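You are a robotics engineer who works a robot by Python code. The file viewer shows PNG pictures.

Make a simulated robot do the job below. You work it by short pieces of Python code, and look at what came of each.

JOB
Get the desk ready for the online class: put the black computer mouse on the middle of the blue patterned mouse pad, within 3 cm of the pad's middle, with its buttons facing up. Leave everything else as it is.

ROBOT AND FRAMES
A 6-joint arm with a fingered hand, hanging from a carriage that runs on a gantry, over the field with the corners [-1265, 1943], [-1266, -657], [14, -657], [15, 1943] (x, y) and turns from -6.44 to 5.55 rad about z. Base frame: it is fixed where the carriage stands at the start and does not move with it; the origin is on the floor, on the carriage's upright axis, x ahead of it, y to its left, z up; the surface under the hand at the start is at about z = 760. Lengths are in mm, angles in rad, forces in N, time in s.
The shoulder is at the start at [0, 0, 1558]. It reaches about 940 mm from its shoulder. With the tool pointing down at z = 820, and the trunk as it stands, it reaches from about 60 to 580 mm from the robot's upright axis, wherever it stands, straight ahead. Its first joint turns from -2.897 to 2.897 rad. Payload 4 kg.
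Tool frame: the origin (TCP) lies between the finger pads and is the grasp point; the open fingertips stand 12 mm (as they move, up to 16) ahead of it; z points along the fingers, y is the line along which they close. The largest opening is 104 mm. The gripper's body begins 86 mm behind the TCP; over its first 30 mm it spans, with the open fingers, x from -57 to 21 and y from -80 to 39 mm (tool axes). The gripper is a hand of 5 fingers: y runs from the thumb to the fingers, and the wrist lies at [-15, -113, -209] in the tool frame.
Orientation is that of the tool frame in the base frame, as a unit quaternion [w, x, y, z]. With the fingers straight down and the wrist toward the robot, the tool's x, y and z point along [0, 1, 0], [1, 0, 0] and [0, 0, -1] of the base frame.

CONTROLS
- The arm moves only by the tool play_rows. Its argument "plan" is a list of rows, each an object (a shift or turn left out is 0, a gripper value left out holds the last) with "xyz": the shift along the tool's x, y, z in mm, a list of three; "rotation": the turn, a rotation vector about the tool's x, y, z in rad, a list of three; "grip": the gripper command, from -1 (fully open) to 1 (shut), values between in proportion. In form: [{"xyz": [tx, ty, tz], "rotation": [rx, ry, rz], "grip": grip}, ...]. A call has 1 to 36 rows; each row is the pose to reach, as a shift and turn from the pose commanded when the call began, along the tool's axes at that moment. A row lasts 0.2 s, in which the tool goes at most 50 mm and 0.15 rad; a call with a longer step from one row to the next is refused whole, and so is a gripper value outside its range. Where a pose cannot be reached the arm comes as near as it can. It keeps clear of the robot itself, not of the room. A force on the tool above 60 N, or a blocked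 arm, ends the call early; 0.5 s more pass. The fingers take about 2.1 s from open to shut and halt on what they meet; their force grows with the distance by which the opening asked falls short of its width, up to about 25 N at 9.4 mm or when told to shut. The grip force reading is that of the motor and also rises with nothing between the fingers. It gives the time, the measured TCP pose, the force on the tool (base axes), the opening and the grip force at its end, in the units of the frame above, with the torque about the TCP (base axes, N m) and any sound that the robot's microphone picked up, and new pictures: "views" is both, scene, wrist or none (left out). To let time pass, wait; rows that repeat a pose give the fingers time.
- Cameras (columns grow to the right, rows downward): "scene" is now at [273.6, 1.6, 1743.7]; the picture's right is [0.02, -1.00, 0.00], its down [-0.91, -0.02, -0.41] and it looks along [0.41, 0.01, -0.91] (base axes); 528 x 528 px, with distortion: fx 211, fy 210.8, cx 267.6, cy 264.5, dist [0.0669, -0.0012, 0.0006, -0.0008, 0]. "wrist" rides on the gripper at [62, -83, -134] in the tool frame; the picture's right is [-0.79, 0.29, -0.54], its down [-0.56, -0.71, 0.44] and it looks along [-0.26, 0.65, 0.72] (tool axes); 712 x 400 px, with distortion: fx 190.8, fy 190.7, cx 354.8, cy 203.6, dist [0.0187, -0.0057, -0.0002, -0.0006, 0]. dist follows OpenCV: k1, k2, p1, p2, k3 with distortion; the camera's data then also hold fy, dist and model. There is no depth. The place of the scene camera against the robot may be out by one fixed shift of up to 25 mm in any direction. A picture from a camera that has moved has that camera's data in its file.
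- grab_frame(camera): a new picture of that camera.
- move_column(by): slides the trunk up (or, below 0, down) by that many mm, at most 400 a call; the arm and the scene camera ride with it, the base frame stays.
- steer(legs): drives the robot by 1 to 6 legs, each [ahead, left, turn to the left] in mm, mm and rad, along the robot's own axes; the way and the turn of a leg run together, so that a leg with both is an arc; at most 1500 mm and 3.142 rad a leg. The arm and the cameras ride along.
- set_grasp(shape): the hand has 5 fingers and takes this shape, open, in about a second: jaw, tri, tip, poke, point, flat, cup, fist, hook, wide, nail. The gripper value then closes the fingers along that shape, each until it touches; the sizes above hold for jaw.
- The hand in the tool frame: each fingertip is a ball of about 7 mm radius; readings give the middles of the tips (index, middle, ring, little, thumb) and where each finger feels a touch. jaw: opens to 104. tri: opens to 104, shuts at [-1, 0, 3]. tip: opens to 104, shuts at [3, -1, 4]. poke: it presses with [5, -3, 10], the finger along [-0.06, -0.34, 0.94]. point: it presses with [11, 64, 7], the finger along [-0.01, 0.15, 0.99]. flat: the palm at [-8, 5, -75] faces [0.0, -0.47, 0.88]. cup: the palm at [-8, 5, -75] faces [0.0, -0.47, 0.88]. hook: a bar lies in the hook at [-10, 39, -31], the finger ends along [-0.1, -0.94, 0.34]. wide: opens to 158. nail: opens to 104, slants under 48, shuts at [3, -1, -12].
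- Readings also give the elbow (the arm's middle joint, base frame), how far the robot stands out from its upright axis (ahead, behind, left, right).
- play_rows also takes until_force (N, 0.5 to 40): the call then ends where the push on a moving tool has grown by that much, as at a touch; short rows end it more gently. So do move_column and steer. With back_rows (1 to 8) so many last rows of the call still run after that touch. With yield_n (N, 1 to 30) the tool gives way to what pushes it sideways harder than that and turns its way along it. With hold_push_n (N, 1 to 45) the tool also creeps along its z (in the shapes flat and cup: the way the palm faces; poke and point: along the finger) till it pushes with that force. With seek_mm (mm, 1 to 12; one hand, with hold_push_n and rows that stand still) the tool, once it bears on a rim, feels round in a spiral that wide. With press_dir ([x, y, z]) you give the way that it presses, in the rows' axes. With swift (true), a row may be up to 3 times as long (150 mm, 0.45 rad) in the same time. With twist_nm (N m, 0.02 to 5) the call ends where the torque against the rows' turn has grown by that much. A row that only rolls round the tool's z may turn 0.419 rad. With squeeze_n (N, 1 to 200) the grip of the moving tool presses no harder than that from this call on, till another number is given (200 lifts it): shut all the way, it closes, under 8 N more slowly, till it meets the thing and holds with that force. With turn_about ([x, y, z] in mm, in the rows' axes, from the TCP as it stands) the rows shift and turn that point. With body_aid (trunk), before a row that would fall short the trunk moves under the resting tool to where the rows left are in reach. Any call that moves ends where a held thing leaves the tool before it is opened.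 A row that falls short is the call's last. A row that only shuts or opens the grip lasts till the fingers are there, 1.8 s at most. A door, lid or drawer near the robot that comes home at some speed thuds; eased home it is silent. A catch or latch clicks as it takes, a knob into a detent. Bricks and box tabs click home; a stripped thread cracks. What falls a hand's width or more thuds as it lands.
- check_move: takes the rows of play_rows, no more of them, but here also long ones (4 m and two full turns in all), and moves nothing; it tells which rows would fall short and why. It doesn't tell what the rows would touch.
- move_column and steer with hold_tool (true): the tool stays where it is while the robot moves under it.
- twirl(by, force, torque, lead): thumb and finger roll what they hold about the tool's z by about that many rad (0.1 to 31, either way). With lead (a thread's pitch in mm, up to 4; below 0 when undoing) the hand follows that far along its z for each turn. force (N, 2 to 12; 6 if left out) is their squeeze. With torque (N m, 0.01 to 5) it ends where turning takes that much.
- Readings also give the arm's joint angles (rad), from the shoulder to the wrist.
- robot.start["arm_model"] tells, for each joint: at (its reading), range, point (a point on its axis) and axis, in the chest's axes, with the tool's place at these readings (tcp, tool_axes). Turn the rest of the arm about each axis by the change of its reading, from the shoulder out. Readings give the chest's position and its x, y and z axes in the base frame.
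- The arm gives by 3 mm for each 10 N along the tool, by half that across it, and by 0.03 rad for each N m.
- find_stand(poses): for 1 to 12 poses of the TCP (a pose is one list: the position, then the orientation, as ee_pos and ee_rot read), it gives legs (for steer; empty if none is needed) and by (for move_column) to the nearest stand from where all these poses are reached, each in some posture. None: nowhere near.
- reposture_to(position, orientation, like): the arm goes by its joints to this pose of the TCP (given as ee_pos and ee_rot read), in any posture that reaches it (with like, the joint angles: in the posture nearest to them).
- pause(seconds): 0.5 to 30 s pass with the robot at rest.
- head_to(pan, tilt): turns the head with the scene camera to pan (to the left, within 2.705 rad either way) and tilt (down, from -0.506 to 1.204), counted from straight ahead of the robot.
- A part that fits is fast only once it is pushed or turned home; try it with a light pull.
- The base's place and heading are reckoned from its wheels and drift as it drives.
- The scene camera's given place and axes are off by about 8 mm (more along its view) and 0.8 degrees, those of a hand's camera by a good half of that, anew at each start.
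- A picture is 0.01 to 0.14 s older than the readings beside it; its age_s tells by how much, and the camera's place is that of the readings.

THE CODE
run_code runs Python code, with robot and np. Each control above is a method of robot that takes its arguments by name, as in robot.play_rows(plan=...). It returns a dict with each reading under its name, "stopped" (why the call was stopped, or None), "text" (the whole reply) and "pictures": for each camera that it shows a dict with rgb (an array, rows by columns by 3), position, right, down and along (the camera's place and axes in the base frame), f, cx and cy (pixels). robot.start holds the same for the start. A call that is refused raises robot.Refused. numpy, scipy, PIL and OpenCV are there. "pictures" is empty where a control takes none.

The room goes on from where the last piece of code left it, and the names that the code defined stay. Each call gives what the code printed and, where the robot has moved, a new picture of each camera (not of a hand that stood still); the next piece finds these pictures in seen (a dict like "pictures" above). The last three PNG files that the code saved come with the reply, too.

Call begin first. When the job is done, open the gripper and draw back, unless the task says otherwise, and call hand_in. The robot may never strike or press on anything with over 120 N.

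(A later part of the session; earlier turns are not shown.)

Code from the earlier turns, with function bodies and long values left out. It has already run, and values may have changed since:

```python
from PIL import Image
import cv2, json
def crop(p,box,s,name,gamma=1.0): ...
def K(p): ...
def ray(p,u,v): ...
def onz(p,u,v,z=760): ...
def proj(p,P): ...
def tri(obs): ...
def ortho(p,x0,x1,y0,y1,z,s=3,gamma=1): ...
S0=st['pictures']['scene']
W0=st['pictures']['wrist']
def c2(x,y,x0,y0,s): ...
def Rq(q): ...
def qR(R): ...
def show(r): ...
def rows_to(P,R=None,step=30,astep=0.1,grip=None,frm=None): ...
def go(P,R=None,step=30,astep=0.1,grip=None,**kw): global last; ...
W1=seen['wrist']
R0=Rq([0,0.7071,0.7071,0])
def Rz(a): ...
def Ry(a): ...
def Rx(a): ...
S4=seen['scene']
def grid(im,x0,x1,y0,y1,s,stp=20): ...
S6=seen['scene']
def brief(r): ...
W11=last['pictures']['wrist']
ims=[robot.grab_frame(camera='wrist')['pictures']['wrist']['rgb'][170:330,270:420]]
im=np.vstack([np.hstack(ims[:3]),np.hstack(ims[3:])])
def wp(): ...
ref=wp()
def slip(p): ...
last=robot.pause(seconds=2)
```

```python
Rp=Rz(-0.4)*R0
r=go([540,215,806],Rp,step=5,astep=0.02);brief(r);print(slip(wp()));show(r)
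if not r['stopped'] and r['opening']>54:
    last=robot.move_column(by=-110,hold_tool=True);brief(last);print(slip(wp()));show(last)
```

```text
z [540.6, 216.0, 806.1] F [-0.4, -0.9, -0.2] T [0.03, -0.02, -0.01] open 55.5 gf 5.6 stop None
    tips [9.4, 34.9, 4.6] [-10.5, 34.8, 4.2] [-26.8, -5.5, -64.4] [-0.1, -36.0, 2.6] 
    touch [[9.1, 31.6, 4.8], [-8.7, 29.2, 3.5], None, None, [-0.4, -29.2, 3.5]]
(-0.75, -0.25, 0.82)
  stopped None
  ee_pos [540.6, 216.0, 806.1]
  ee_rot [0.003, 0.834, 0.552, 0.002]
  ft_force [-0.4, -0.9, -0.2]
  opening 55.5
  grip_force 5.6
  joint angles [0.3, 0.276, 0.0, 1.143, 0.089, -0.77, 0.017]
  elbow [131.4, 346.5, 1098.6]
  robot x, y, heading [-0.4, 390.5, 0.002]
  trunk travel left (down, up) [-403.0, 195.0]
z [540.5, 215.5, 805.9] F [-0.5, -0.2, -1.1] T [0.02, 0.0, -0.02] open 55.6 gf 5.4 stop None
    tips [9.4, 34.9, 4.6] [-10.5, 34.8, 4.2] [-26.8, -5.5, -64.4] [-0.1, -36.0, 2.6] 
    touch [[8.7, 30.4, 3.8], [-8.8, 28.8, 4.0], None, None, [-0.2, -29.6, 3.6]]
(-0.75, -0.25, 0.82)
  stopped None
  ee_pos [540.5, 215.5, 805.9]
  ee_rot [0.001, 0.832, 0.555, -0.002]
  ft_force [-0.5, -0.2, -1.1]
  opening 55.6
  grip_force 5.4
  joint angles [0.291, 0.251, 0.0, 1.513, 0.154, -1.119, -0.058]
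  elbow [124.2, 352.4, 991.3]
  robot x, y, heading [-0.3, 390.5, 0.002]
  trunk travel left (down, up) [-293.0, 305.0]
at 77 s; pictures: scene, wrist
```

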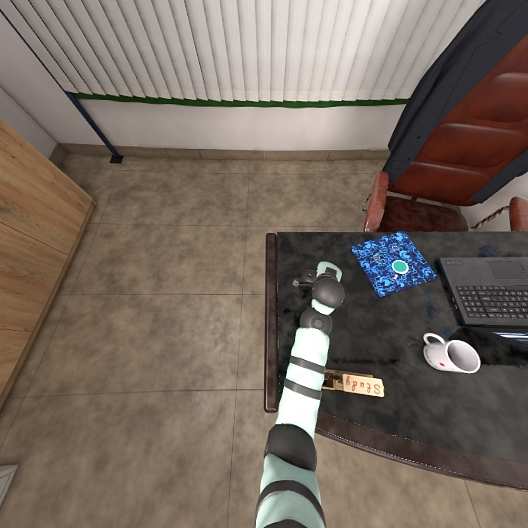

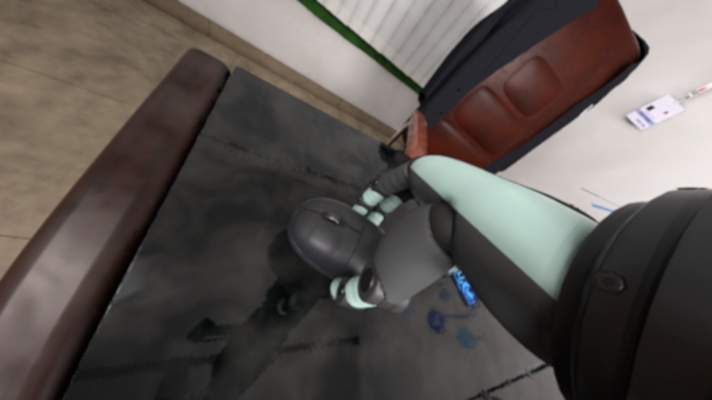

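```python
S7=seen['scene']
def padfit(p,z=762):
    Bp=(440,820,-290,110);s=2
    im=ortho(p,*Bp,z,s).astype(int)
    m=((im[...,2]-im[...,0])>28).astype(np.uint8)
    m=cv2.morphologyEx(m,cv2.MORPH_CLOSE,np.ones((9,9)));m=cv2.morphologyEx(m,cv2.MORPH_OPEN,np.ones((7,7)))
    cs,_=cv2.findContours(m,cv2.RETR_EXTERNAL,cv2.CHAIN_APPROX_NONE);c=max(cs,key=cv2.contourArea)
    (cx,cy),(w,h),a=cv2.minAreaRect(c)
    g=((im[...,1]-im[...,0])>50)&(im[...,1]>im[...,2]+3)
    g=cv2.morphologyEx(g.astype(np.uint8),cv2.MORPH_OPEN,np.ones((15,15)))
    gy,gx=np.nonzero(g)
    gc=(Bp[1]-gy.mean()/s,Bp[3]-gx.mean()/s) if len(gx) else None
    out=np.ascontiguousarray(im.astype(np.uint8));cv2.polylines(out,[cv2.boxPoints(((cx,cy),(w,h),a)).astype(int)],True,(255,0,0),1);cv2.circle(out,(int(cx),int(cy)),4,(255,0,0),-1)
    print('pad',np.array([Bp[1]-cy/s,Bp[3]-cx/s]),'size',round(w/s),round(h/s),'ang',round(a,1),'green',np.array(gc))
    return out
for p in (S0,W0,W1,S4,S6): padfit(p)
Image.fromarray(np.hstack([padfit(S7),padfit(W1)])).save('a.png')
print(robot.check_move(plan=rows_to([632,200,800],Rp,step=5))['text'])
```

```text
pad [633.3 -85.7] size 235 253 ang 69.9 green [ 611.3 -112.3]
pad [632.7 -90.8] size 231 247 ang 70.3 green [ 610.4 -115.6]
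pad [633.3 -91. ] size 232 247 ang 70.5 green [ 610.5 -116.6]
pad [639.6 -86.5] size 233 254 ang 70.0 green [ 616.9 -114.4]
pad [640.1 -88.5] size 233 253 ang 69.2 green [ 617.3 -115.1]
pad [639.2 -88.9] size 232 252 ang 69.7 green [ 616.9 -115.6]
pad [633.3 -91. ] size 232 247 ang 70.5 green [ 610.5 -116.6]
every row is in reach
fingertips at the last pose, as now bent (base frame): [[668.0, 195.0, 797.0], [661.0, 177.0, 797.0], [617.0, 177.0, 865.0], [608.0, 163.0, 870.0], [599.0, 214.0, 798.0]]
at 77 s; pictures: scene, wrist, a.png
```

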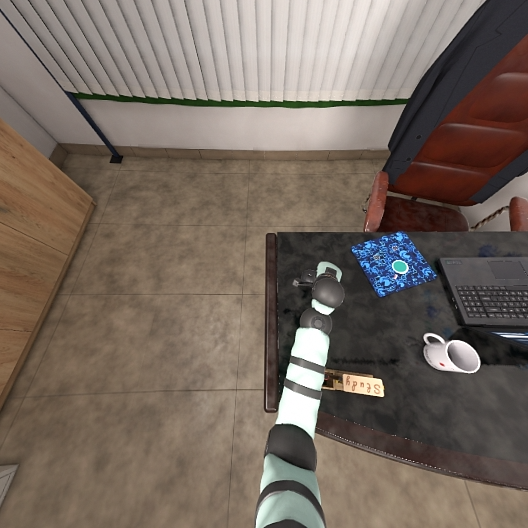

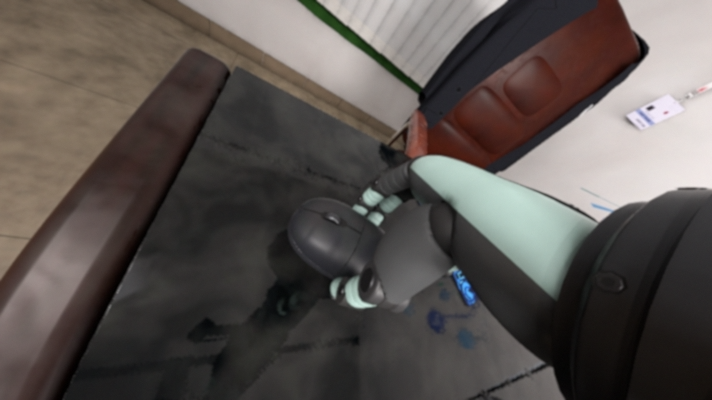

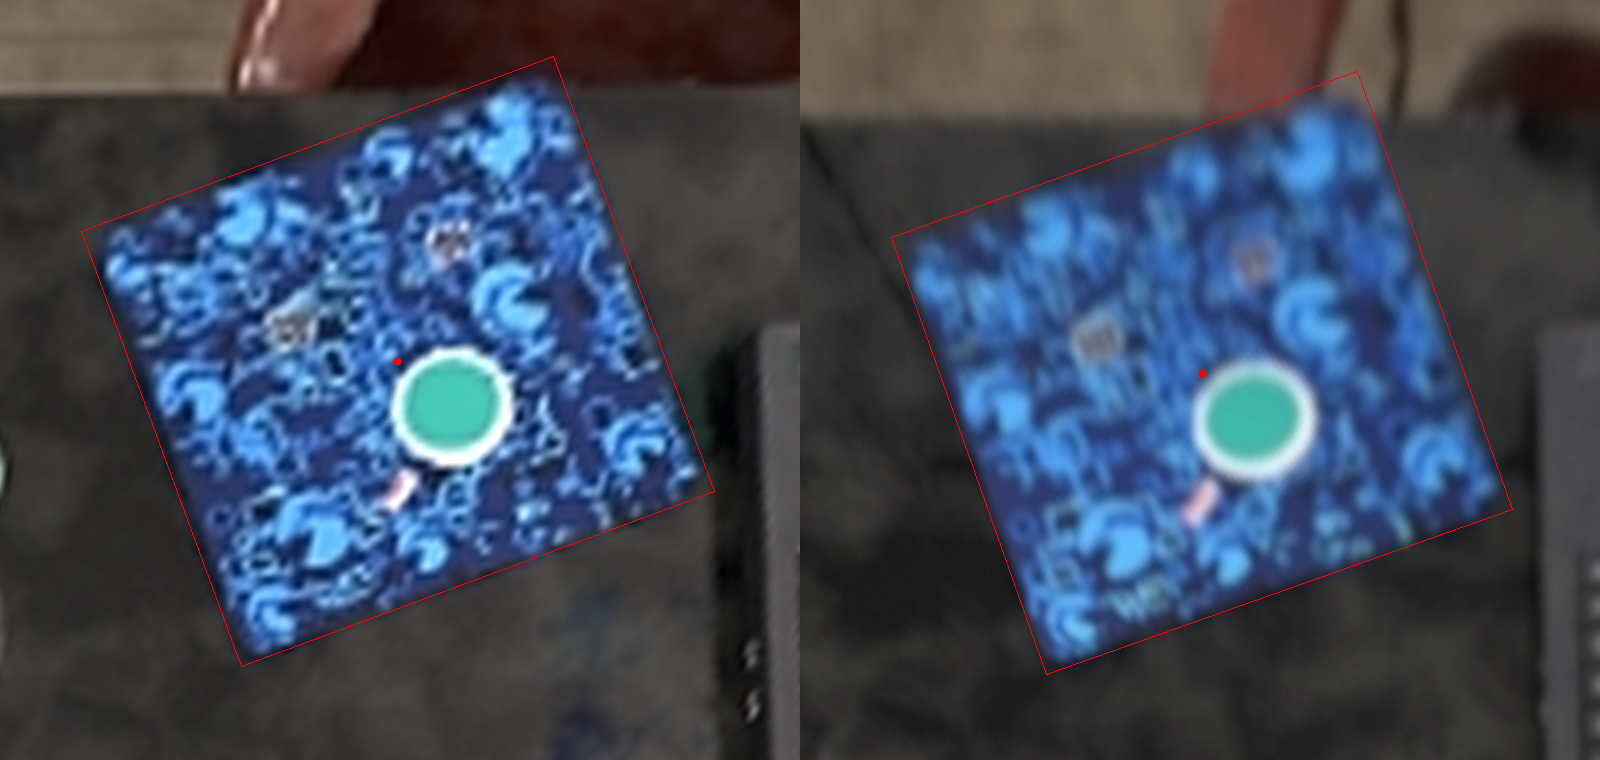

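```python
r=go([636,215,806],Rp,step=5);brief(r);print(slip(wp()));show(r)
if not r['stopped'] and r['opening']>54 and r['elbow'][2]>1010:
    last=robot.steer(legs=[[0,-300,0]],until_force=8);brief(last);print(slip(wp()));show(last)
```

```text
z [635.2, 213.9, 807.1] F [-0.3, 0.0, -0.7] T [0.02, 0.0, -0.02] open 55.6 gf 5.1 stop None
    tips [9.4, 34.9, 4.6] [-10.5, 34.8, 4.2] [-26.8, -5.5, -64.4] [-0.1, -36.0, 2.6] 
    touch [[8.4, 30.2, 4.0], [-9.8, 30.4, 3.6], None, None, [-0.2, -29.5, 4.4]]
(-0.75, -0.25, 0.82)
  stopped None
  ee_pos [635.2, 213.9, 807.1]
  ee_rot [-0.002, 0.835, 0.55, 0.001]
  ft_force [-0.3, 0.0, -0.7]
  opening 55.6
  grip_force 5.1
  joint angles [0.243, 0.527, 0.0, 1.087, 0.168, -0.972, -0.007]
  elbow [213.5, 336.5, 1039.5]
  robot x, y, heading [-0.4, 390.5, 0.002]
  trunk travel left (down, up) [-293.0, 305.0]
z [638.6, -84.2, 806.9] F [0.1, -0.7, -0.4] T [0.02, -0.01, 0.01] open 55.1 gf 5.2 stop None
    tips [9.4, 34.9, 4.6] [-10.5, 34.8, 4.2] [-26.8, -5.5, -64.4] [-0.6, -35.5, 3.5] 
    touch [[8.4, 29.5, 3.1], [-10.0, 29.1, 3.5], None, None, [-0.5, -29.7, 3.4]]
(0.5, 0.0, 0.81)
  stopped None
  ee_pos [638.6, -84.2, 806.9]
  ee_rot [-0.002, 0.833, 0.553, 0.0]
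  ft_force [0.1, -0.7, -0.4]
  opening 55.1
  grip_force 5.2
  joint angles [0.243, 0.527, 0.0, 1.087, 0.169, -0.972, -0.005]
  elbow [212.8, 32.9, 1041.5]
  robot x, y, heading [-0.4, 87.3, -0.0]
  trunk travel left (down, up) [-296.0, 302.0]
at 88 s; pictures: scene, wrist
```

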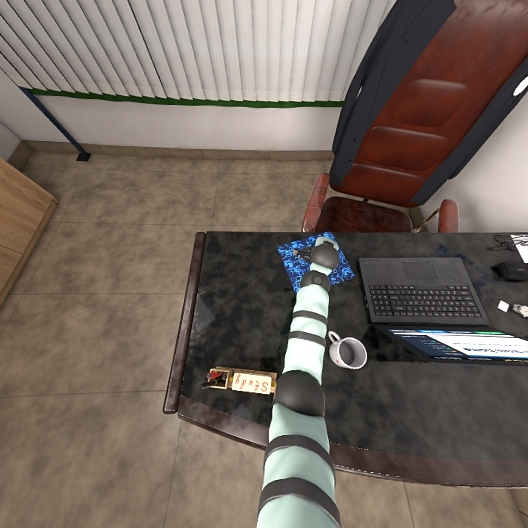

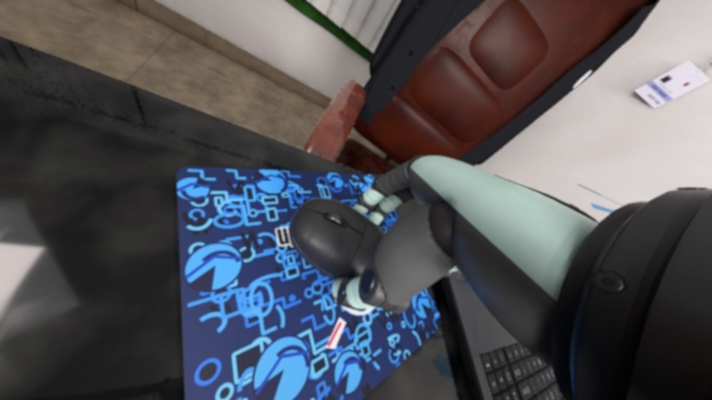

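```python
S8=seen['scene'];W12=seen['wrist']
a=padfit(S8)
Bp=(440,820,-290,110)
b=grid(ortho(W12,*Bp,762,2),*Bp,2)
Image.fromarray(np.hstack([a,b])).save('a.png')
print('pink label now',onz(W12,336.5,333.5,762),'  in W1 ortho',820-502/2,110-(1200-800)/2,' center W1 633.3,-91')
print('logo now',onz(W12,287,236,762),'  in W1 ortho',820-338/2,110-(1097-800)/2)
```

```text
pad [642.7 -85. ] size 218 252 ang 69.2 green None
pink label now [569.9 -92.  762. ]   in W1 ortho 569.0 -90.0  center W1 633.3,-91
logo now [651.2 -37.8 762. ]   in W1 ortho 651.0 -38.5
at 88 s; pictures: a.png
```

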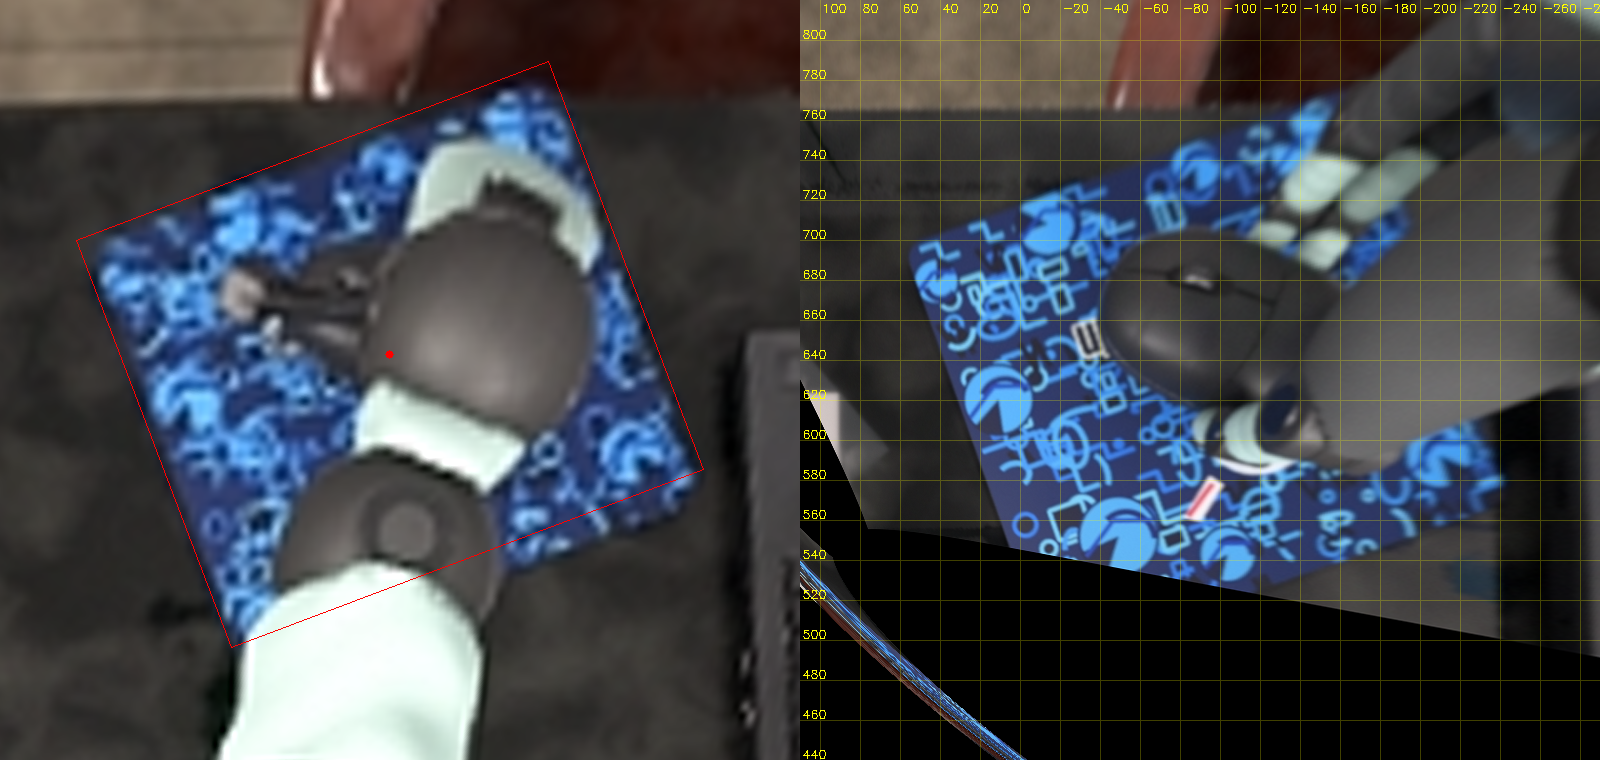

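```python
r=go([633,-94,790],Rp,step=2.5);brief(r)
print(robot.check_move(plan=[{'xyz':[0,0,20]}])['text'])
last=robot.play_rows(plan=[{'xyz':[0,0,1.0*i]} for i in range(1,21)],until_force=2);brief(last)
last=robot.pause(seconds=1);brief(last);print(slip(wp()))
```

```text
z [631.6, -92.1, 789.3] F [-0.3, -0.4, -0.8] T [0.03, -0.01, 0.01] open 55.6 gf 4.8 stop None
    tips [9.4, 34.9, 4.6] [-10.5, 34.8, 4.2] [-26.8, -5.5, -64.4] [-0.2, -35.9, 3.1] 
    touch [[8.7, 32.0, 3.4], [-9.2, 29.2, 3.8], None, None, [0.9, -29.3, 3.9]]
every row is in reach
fingertips at the last pose, as now bent (base frame): [[668.0, -99.0, 766.0], [661.0, -116.0, 766.0], [617.0, -116.0, 834.0], [608.0, -130.0, 839.0], [599.0, -79.0, 767.0]]
z [632.1, -93.0, 774.8] F [0.6, -0.3, 0.4] T [-0.01, -0.02, -0.01] open 56.0 gf 4.9 stop stopped in row 18: the force on the tool changed by as much as was asked; the commanded pose now lies on the row's line, as far along as the tool got
    tips [9.4, 34.9, 4.6] [-10.5, 34.8, 4.2] [-26.8, -5.5, -64.4] [1.4, -36.3, 2.8] 
    touch [[9.2, 31.0, 3.2], [-9.2, 28.8, 4.2], None, None, [1.2, -29.7, 3.9]]
z [632.3, -93.1, 775.0] F [-0.13, -0.01, 0.55] T [-0.02, -0.05, 0.02] open 55.4 gf 5.2 stop None
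    tips [9.4, 34.9, 4.6] [-10.5, 34.8, 4.2] [-26.8, -5.5, -64.4] [1.4, -36.3, 2.8] 
    touch [[9.1, 30.5, 4.2], [-9.2, 29.2, 4.2], None, None, [-0.2, -29.5, 3.1]]
(-2.0, -1.0, 0.81)
at 95 s; pictures: scene, wrist
```

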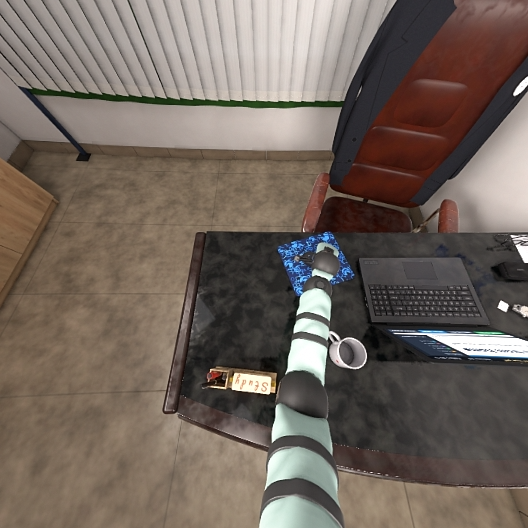

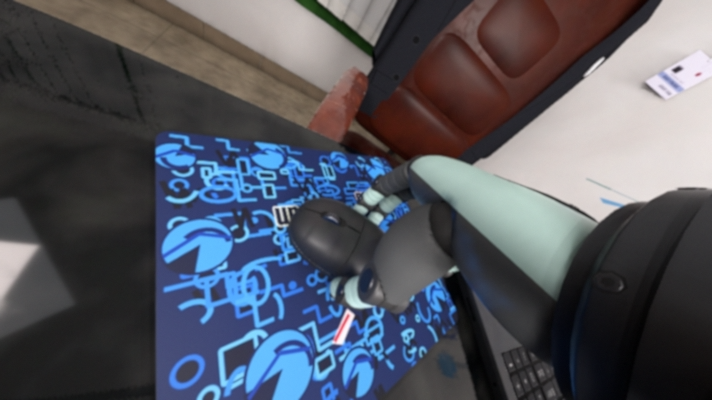

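```python
last=robot.play_rows(plan=[{'grip':g} for g in (-0.05,-0.15,-0.25,-0.35,-0.45)]);brief(last)
last=robot.play_rows(plan=[{'xyz':[0,0,-z]} for z in (2,5,10,16,24,32,40,50)]);brief(last)
last=robot.play_rows(plan=[{'grip':-1}]);brief(last)
last=robot.move_column(by=120);show(last)
```

```text
z [632.2, -93.0, 774.8] F [-0.13, -0.22, 0.02] T [0.03, -0.04, 0.0] open 74.1 gf 0.0 stop None
    tips [10.1, 43.7, 4.3] [-9.7, 44.2, 3.3] [-26.5, -6.9, -56.0] [0.1, -44.8, 2.0] 
    touch None
z [631.7, -94.9, 825.0] F [0.2, 0.3, 0.4] T [0.01, -0.02, -0.02] open 74.2 gf 0.1 stop None
    tips [10.1, 43.7, 4.3] [-10.1, 45.2, 4.5] [-26.5, -6.9, -56.0] [-0.1, -46.3, 3.0] 
    touch None
z [631.9, -95.0, 825.0] F [0.06, -0.01, 0.01] T [-0.01, -0.01, 0.03] open 102.2 gf 0.0 stop None
    tips [10.9, 59.5, 3.0] [-9.6, 58.5, 3.8] [-26.5, -6.9, -56.0] [-0.2, -59.3, 2.4] 
    touch None
  stopped None
  ee_pos [632.6, -93.3, 944.5]
  ee_rot [-0.001, 0.833, 0.553, 0.0]
  ft_force [-0.3, -0.4, 0.5]
  opening 102.2
  grip_force 0.0
  joint angles [0.264, 0.517, 0.0, 1.164, 0.162, -1.037, -0.023]
  elbow [211.0, 31.9, 1155.8]
  robot x, y, heading [-0.4, 87.3, -0.0]
  trunk travel left (down, up) [-416.0, 182.0]
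at 102 s; pictures: scene, wrist
```

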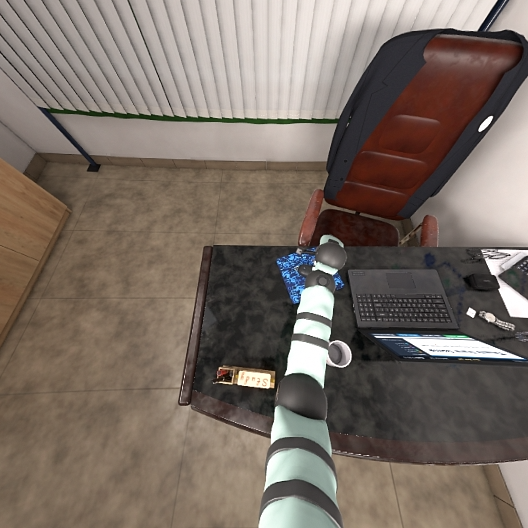

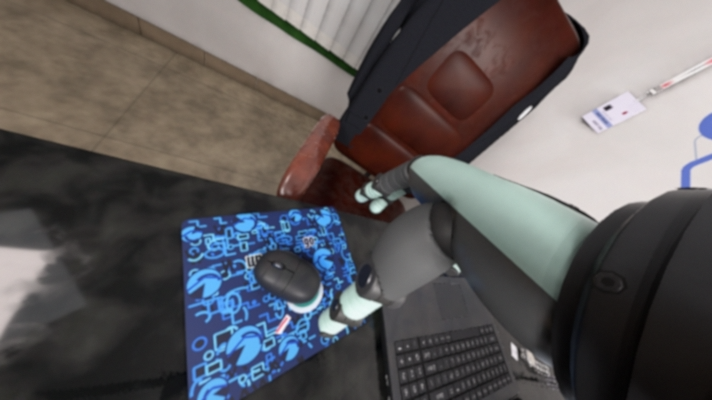

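```python
W13=seen['wrist']
last=robot.move_column(by=130)
r=go([400,-150,1075],Rz(-0.15)*R0);show(r)
last=robot.steer(legs=[[0,-87,0]]);show(last)
S9=robot.grab_frame(camera='scene')['pictures']['scene'];W14=wp()
a=padfit(S9);b=padfit(W14)
Image.fromarray(np.hstack([a,b])).save('a.png')
Bm=(560,720,-170,-10)
Image.fromarray(np.hstack([grid(ortho(p,*Bm,772,3,0.7),*Bm,3) for p in (W13,W14,S9)])).save('b.png')
Bd=(50,850,-1150,450)
Image.fromarray(np.vstack([ortho(p,*Bd,762,0.7,0.7) for p in (S0,S9)])).save('c.png')
```

```text
stopped None
  ee_pos [397.4, -147.9, 1074.5]
  ee_rot [0.002, 0.757, 0.653, 0.002]
  ft_force [-0.1, -0.3, 0.8]
  opening 102.2
  grip_force 0.1
  joint angles [0.895, 0.131, 0.0, 1.778, -1.199, -1.117, 0.532]
  elbow [54.2, 17.9, 1229.9]
  robot x, y, heading [-0.3, 87.3, -0.0]
  trunk travel left (down, up) [-546.0, 52.0]
  stopped None
  ee_pos [396.3, -236.2, 1074.5]
  ee_rot [0.002, 0.759, 0.651, 0.002]
  ft_force [-0.6, 0.0, 0.1]
  opening 102.2
  grip_force 0.0
  joint angles [0.895, 0.133, 0.0, 1.777, -1.201, -1.119, 0.536]
  elbow [53.6, -67.9, 1227.8]
  robot x, y, heading [-1.7, 0.5, 0.002]
  trunk travel left (down, up) [-545.0, 53.0]
pad [634.4 -85.7] size 235 253 ang 69.7 green None
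pad [634.3 -90.8] size 232 248 ang 70.5 green None
at 108 s; pictures: scene, wrist, a.png, b.png, c.png
```

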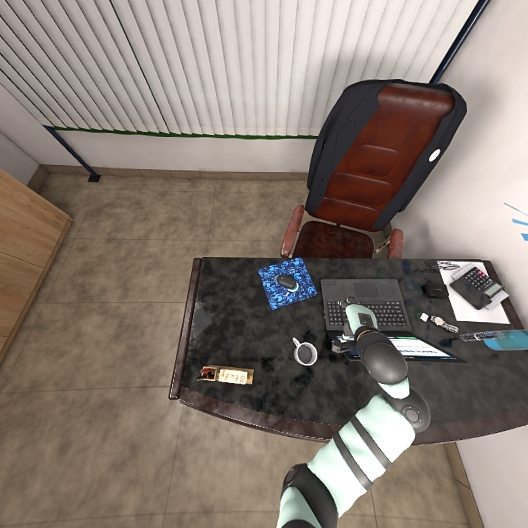

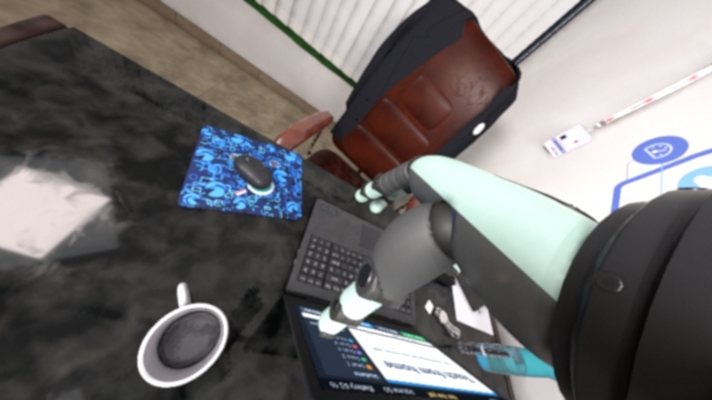

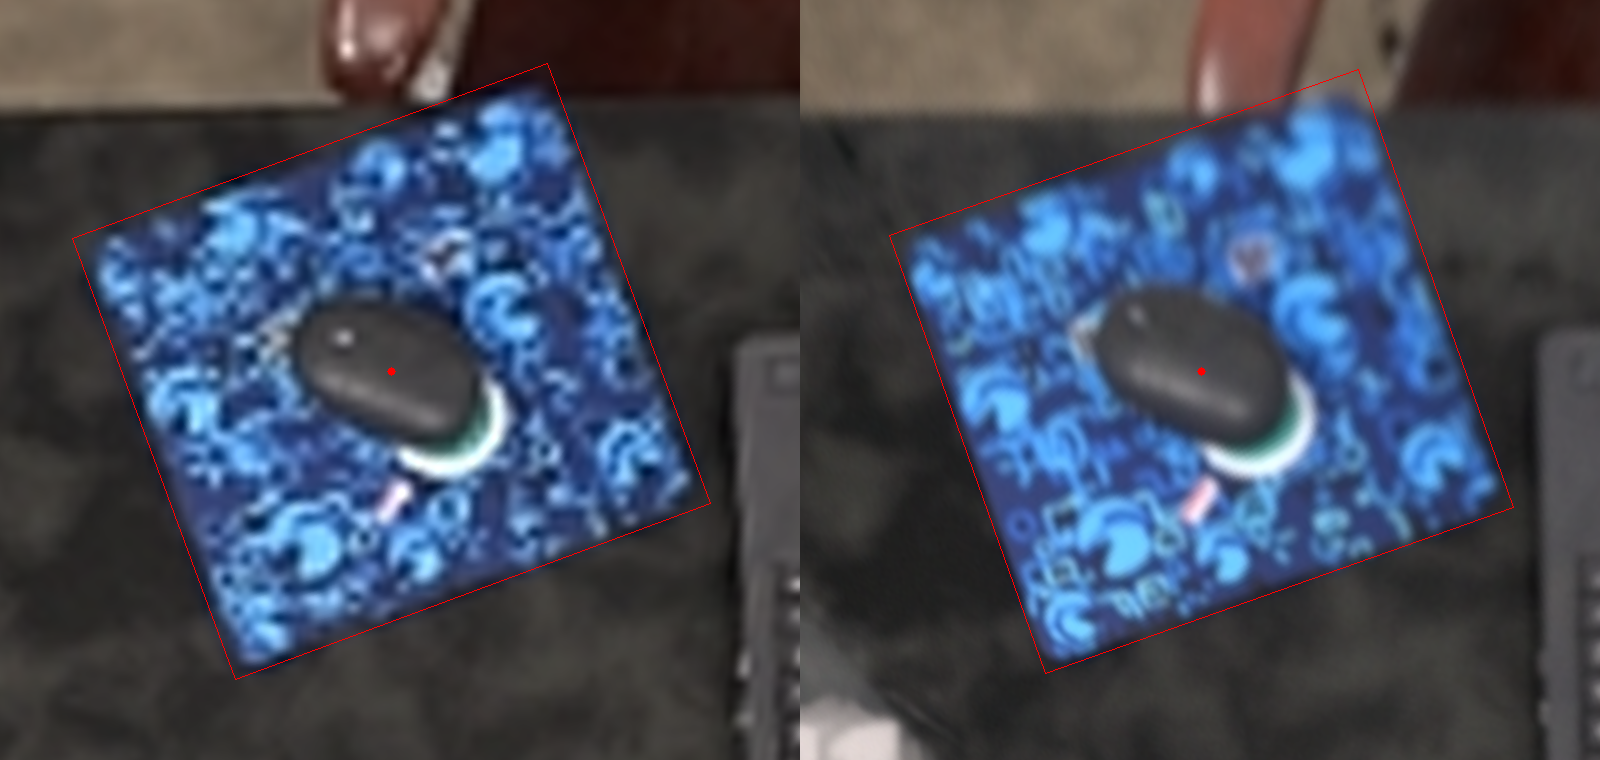

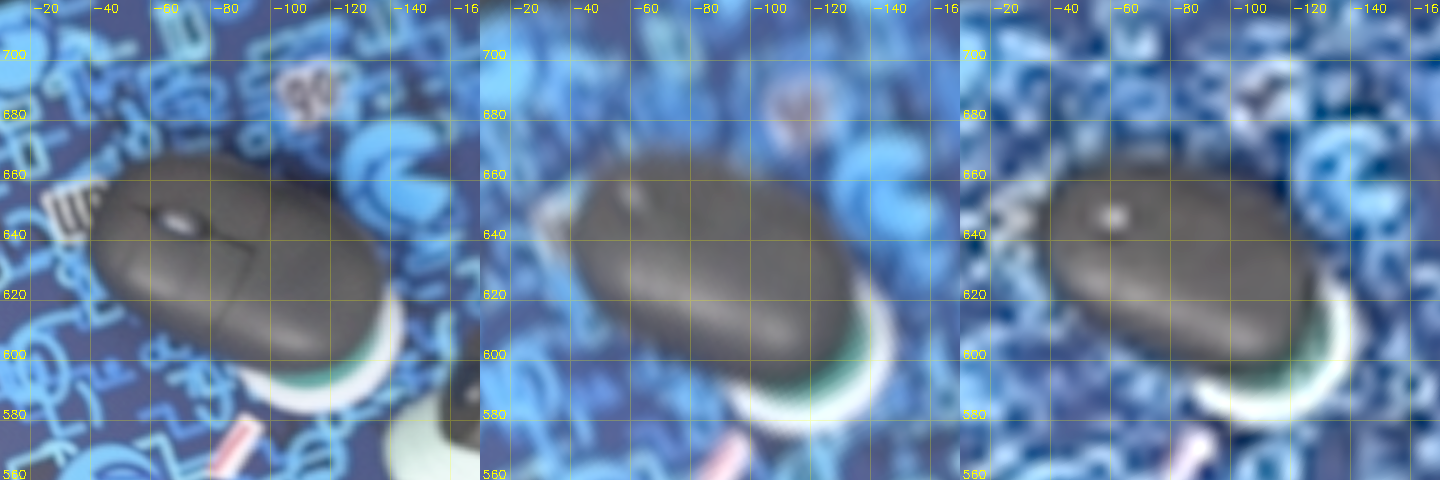

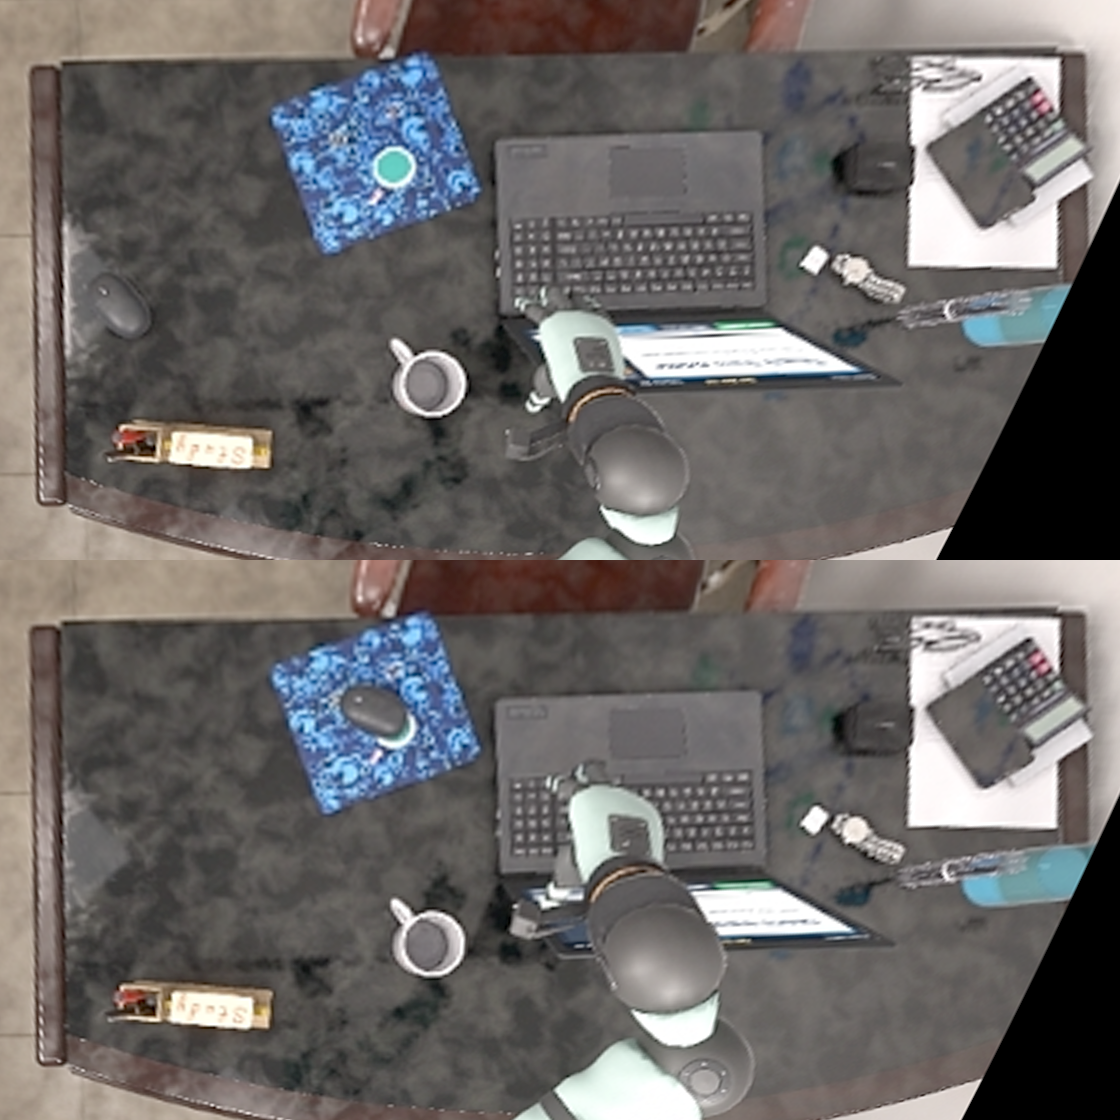

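Request:
hand_in()

```text
Handed in.
```

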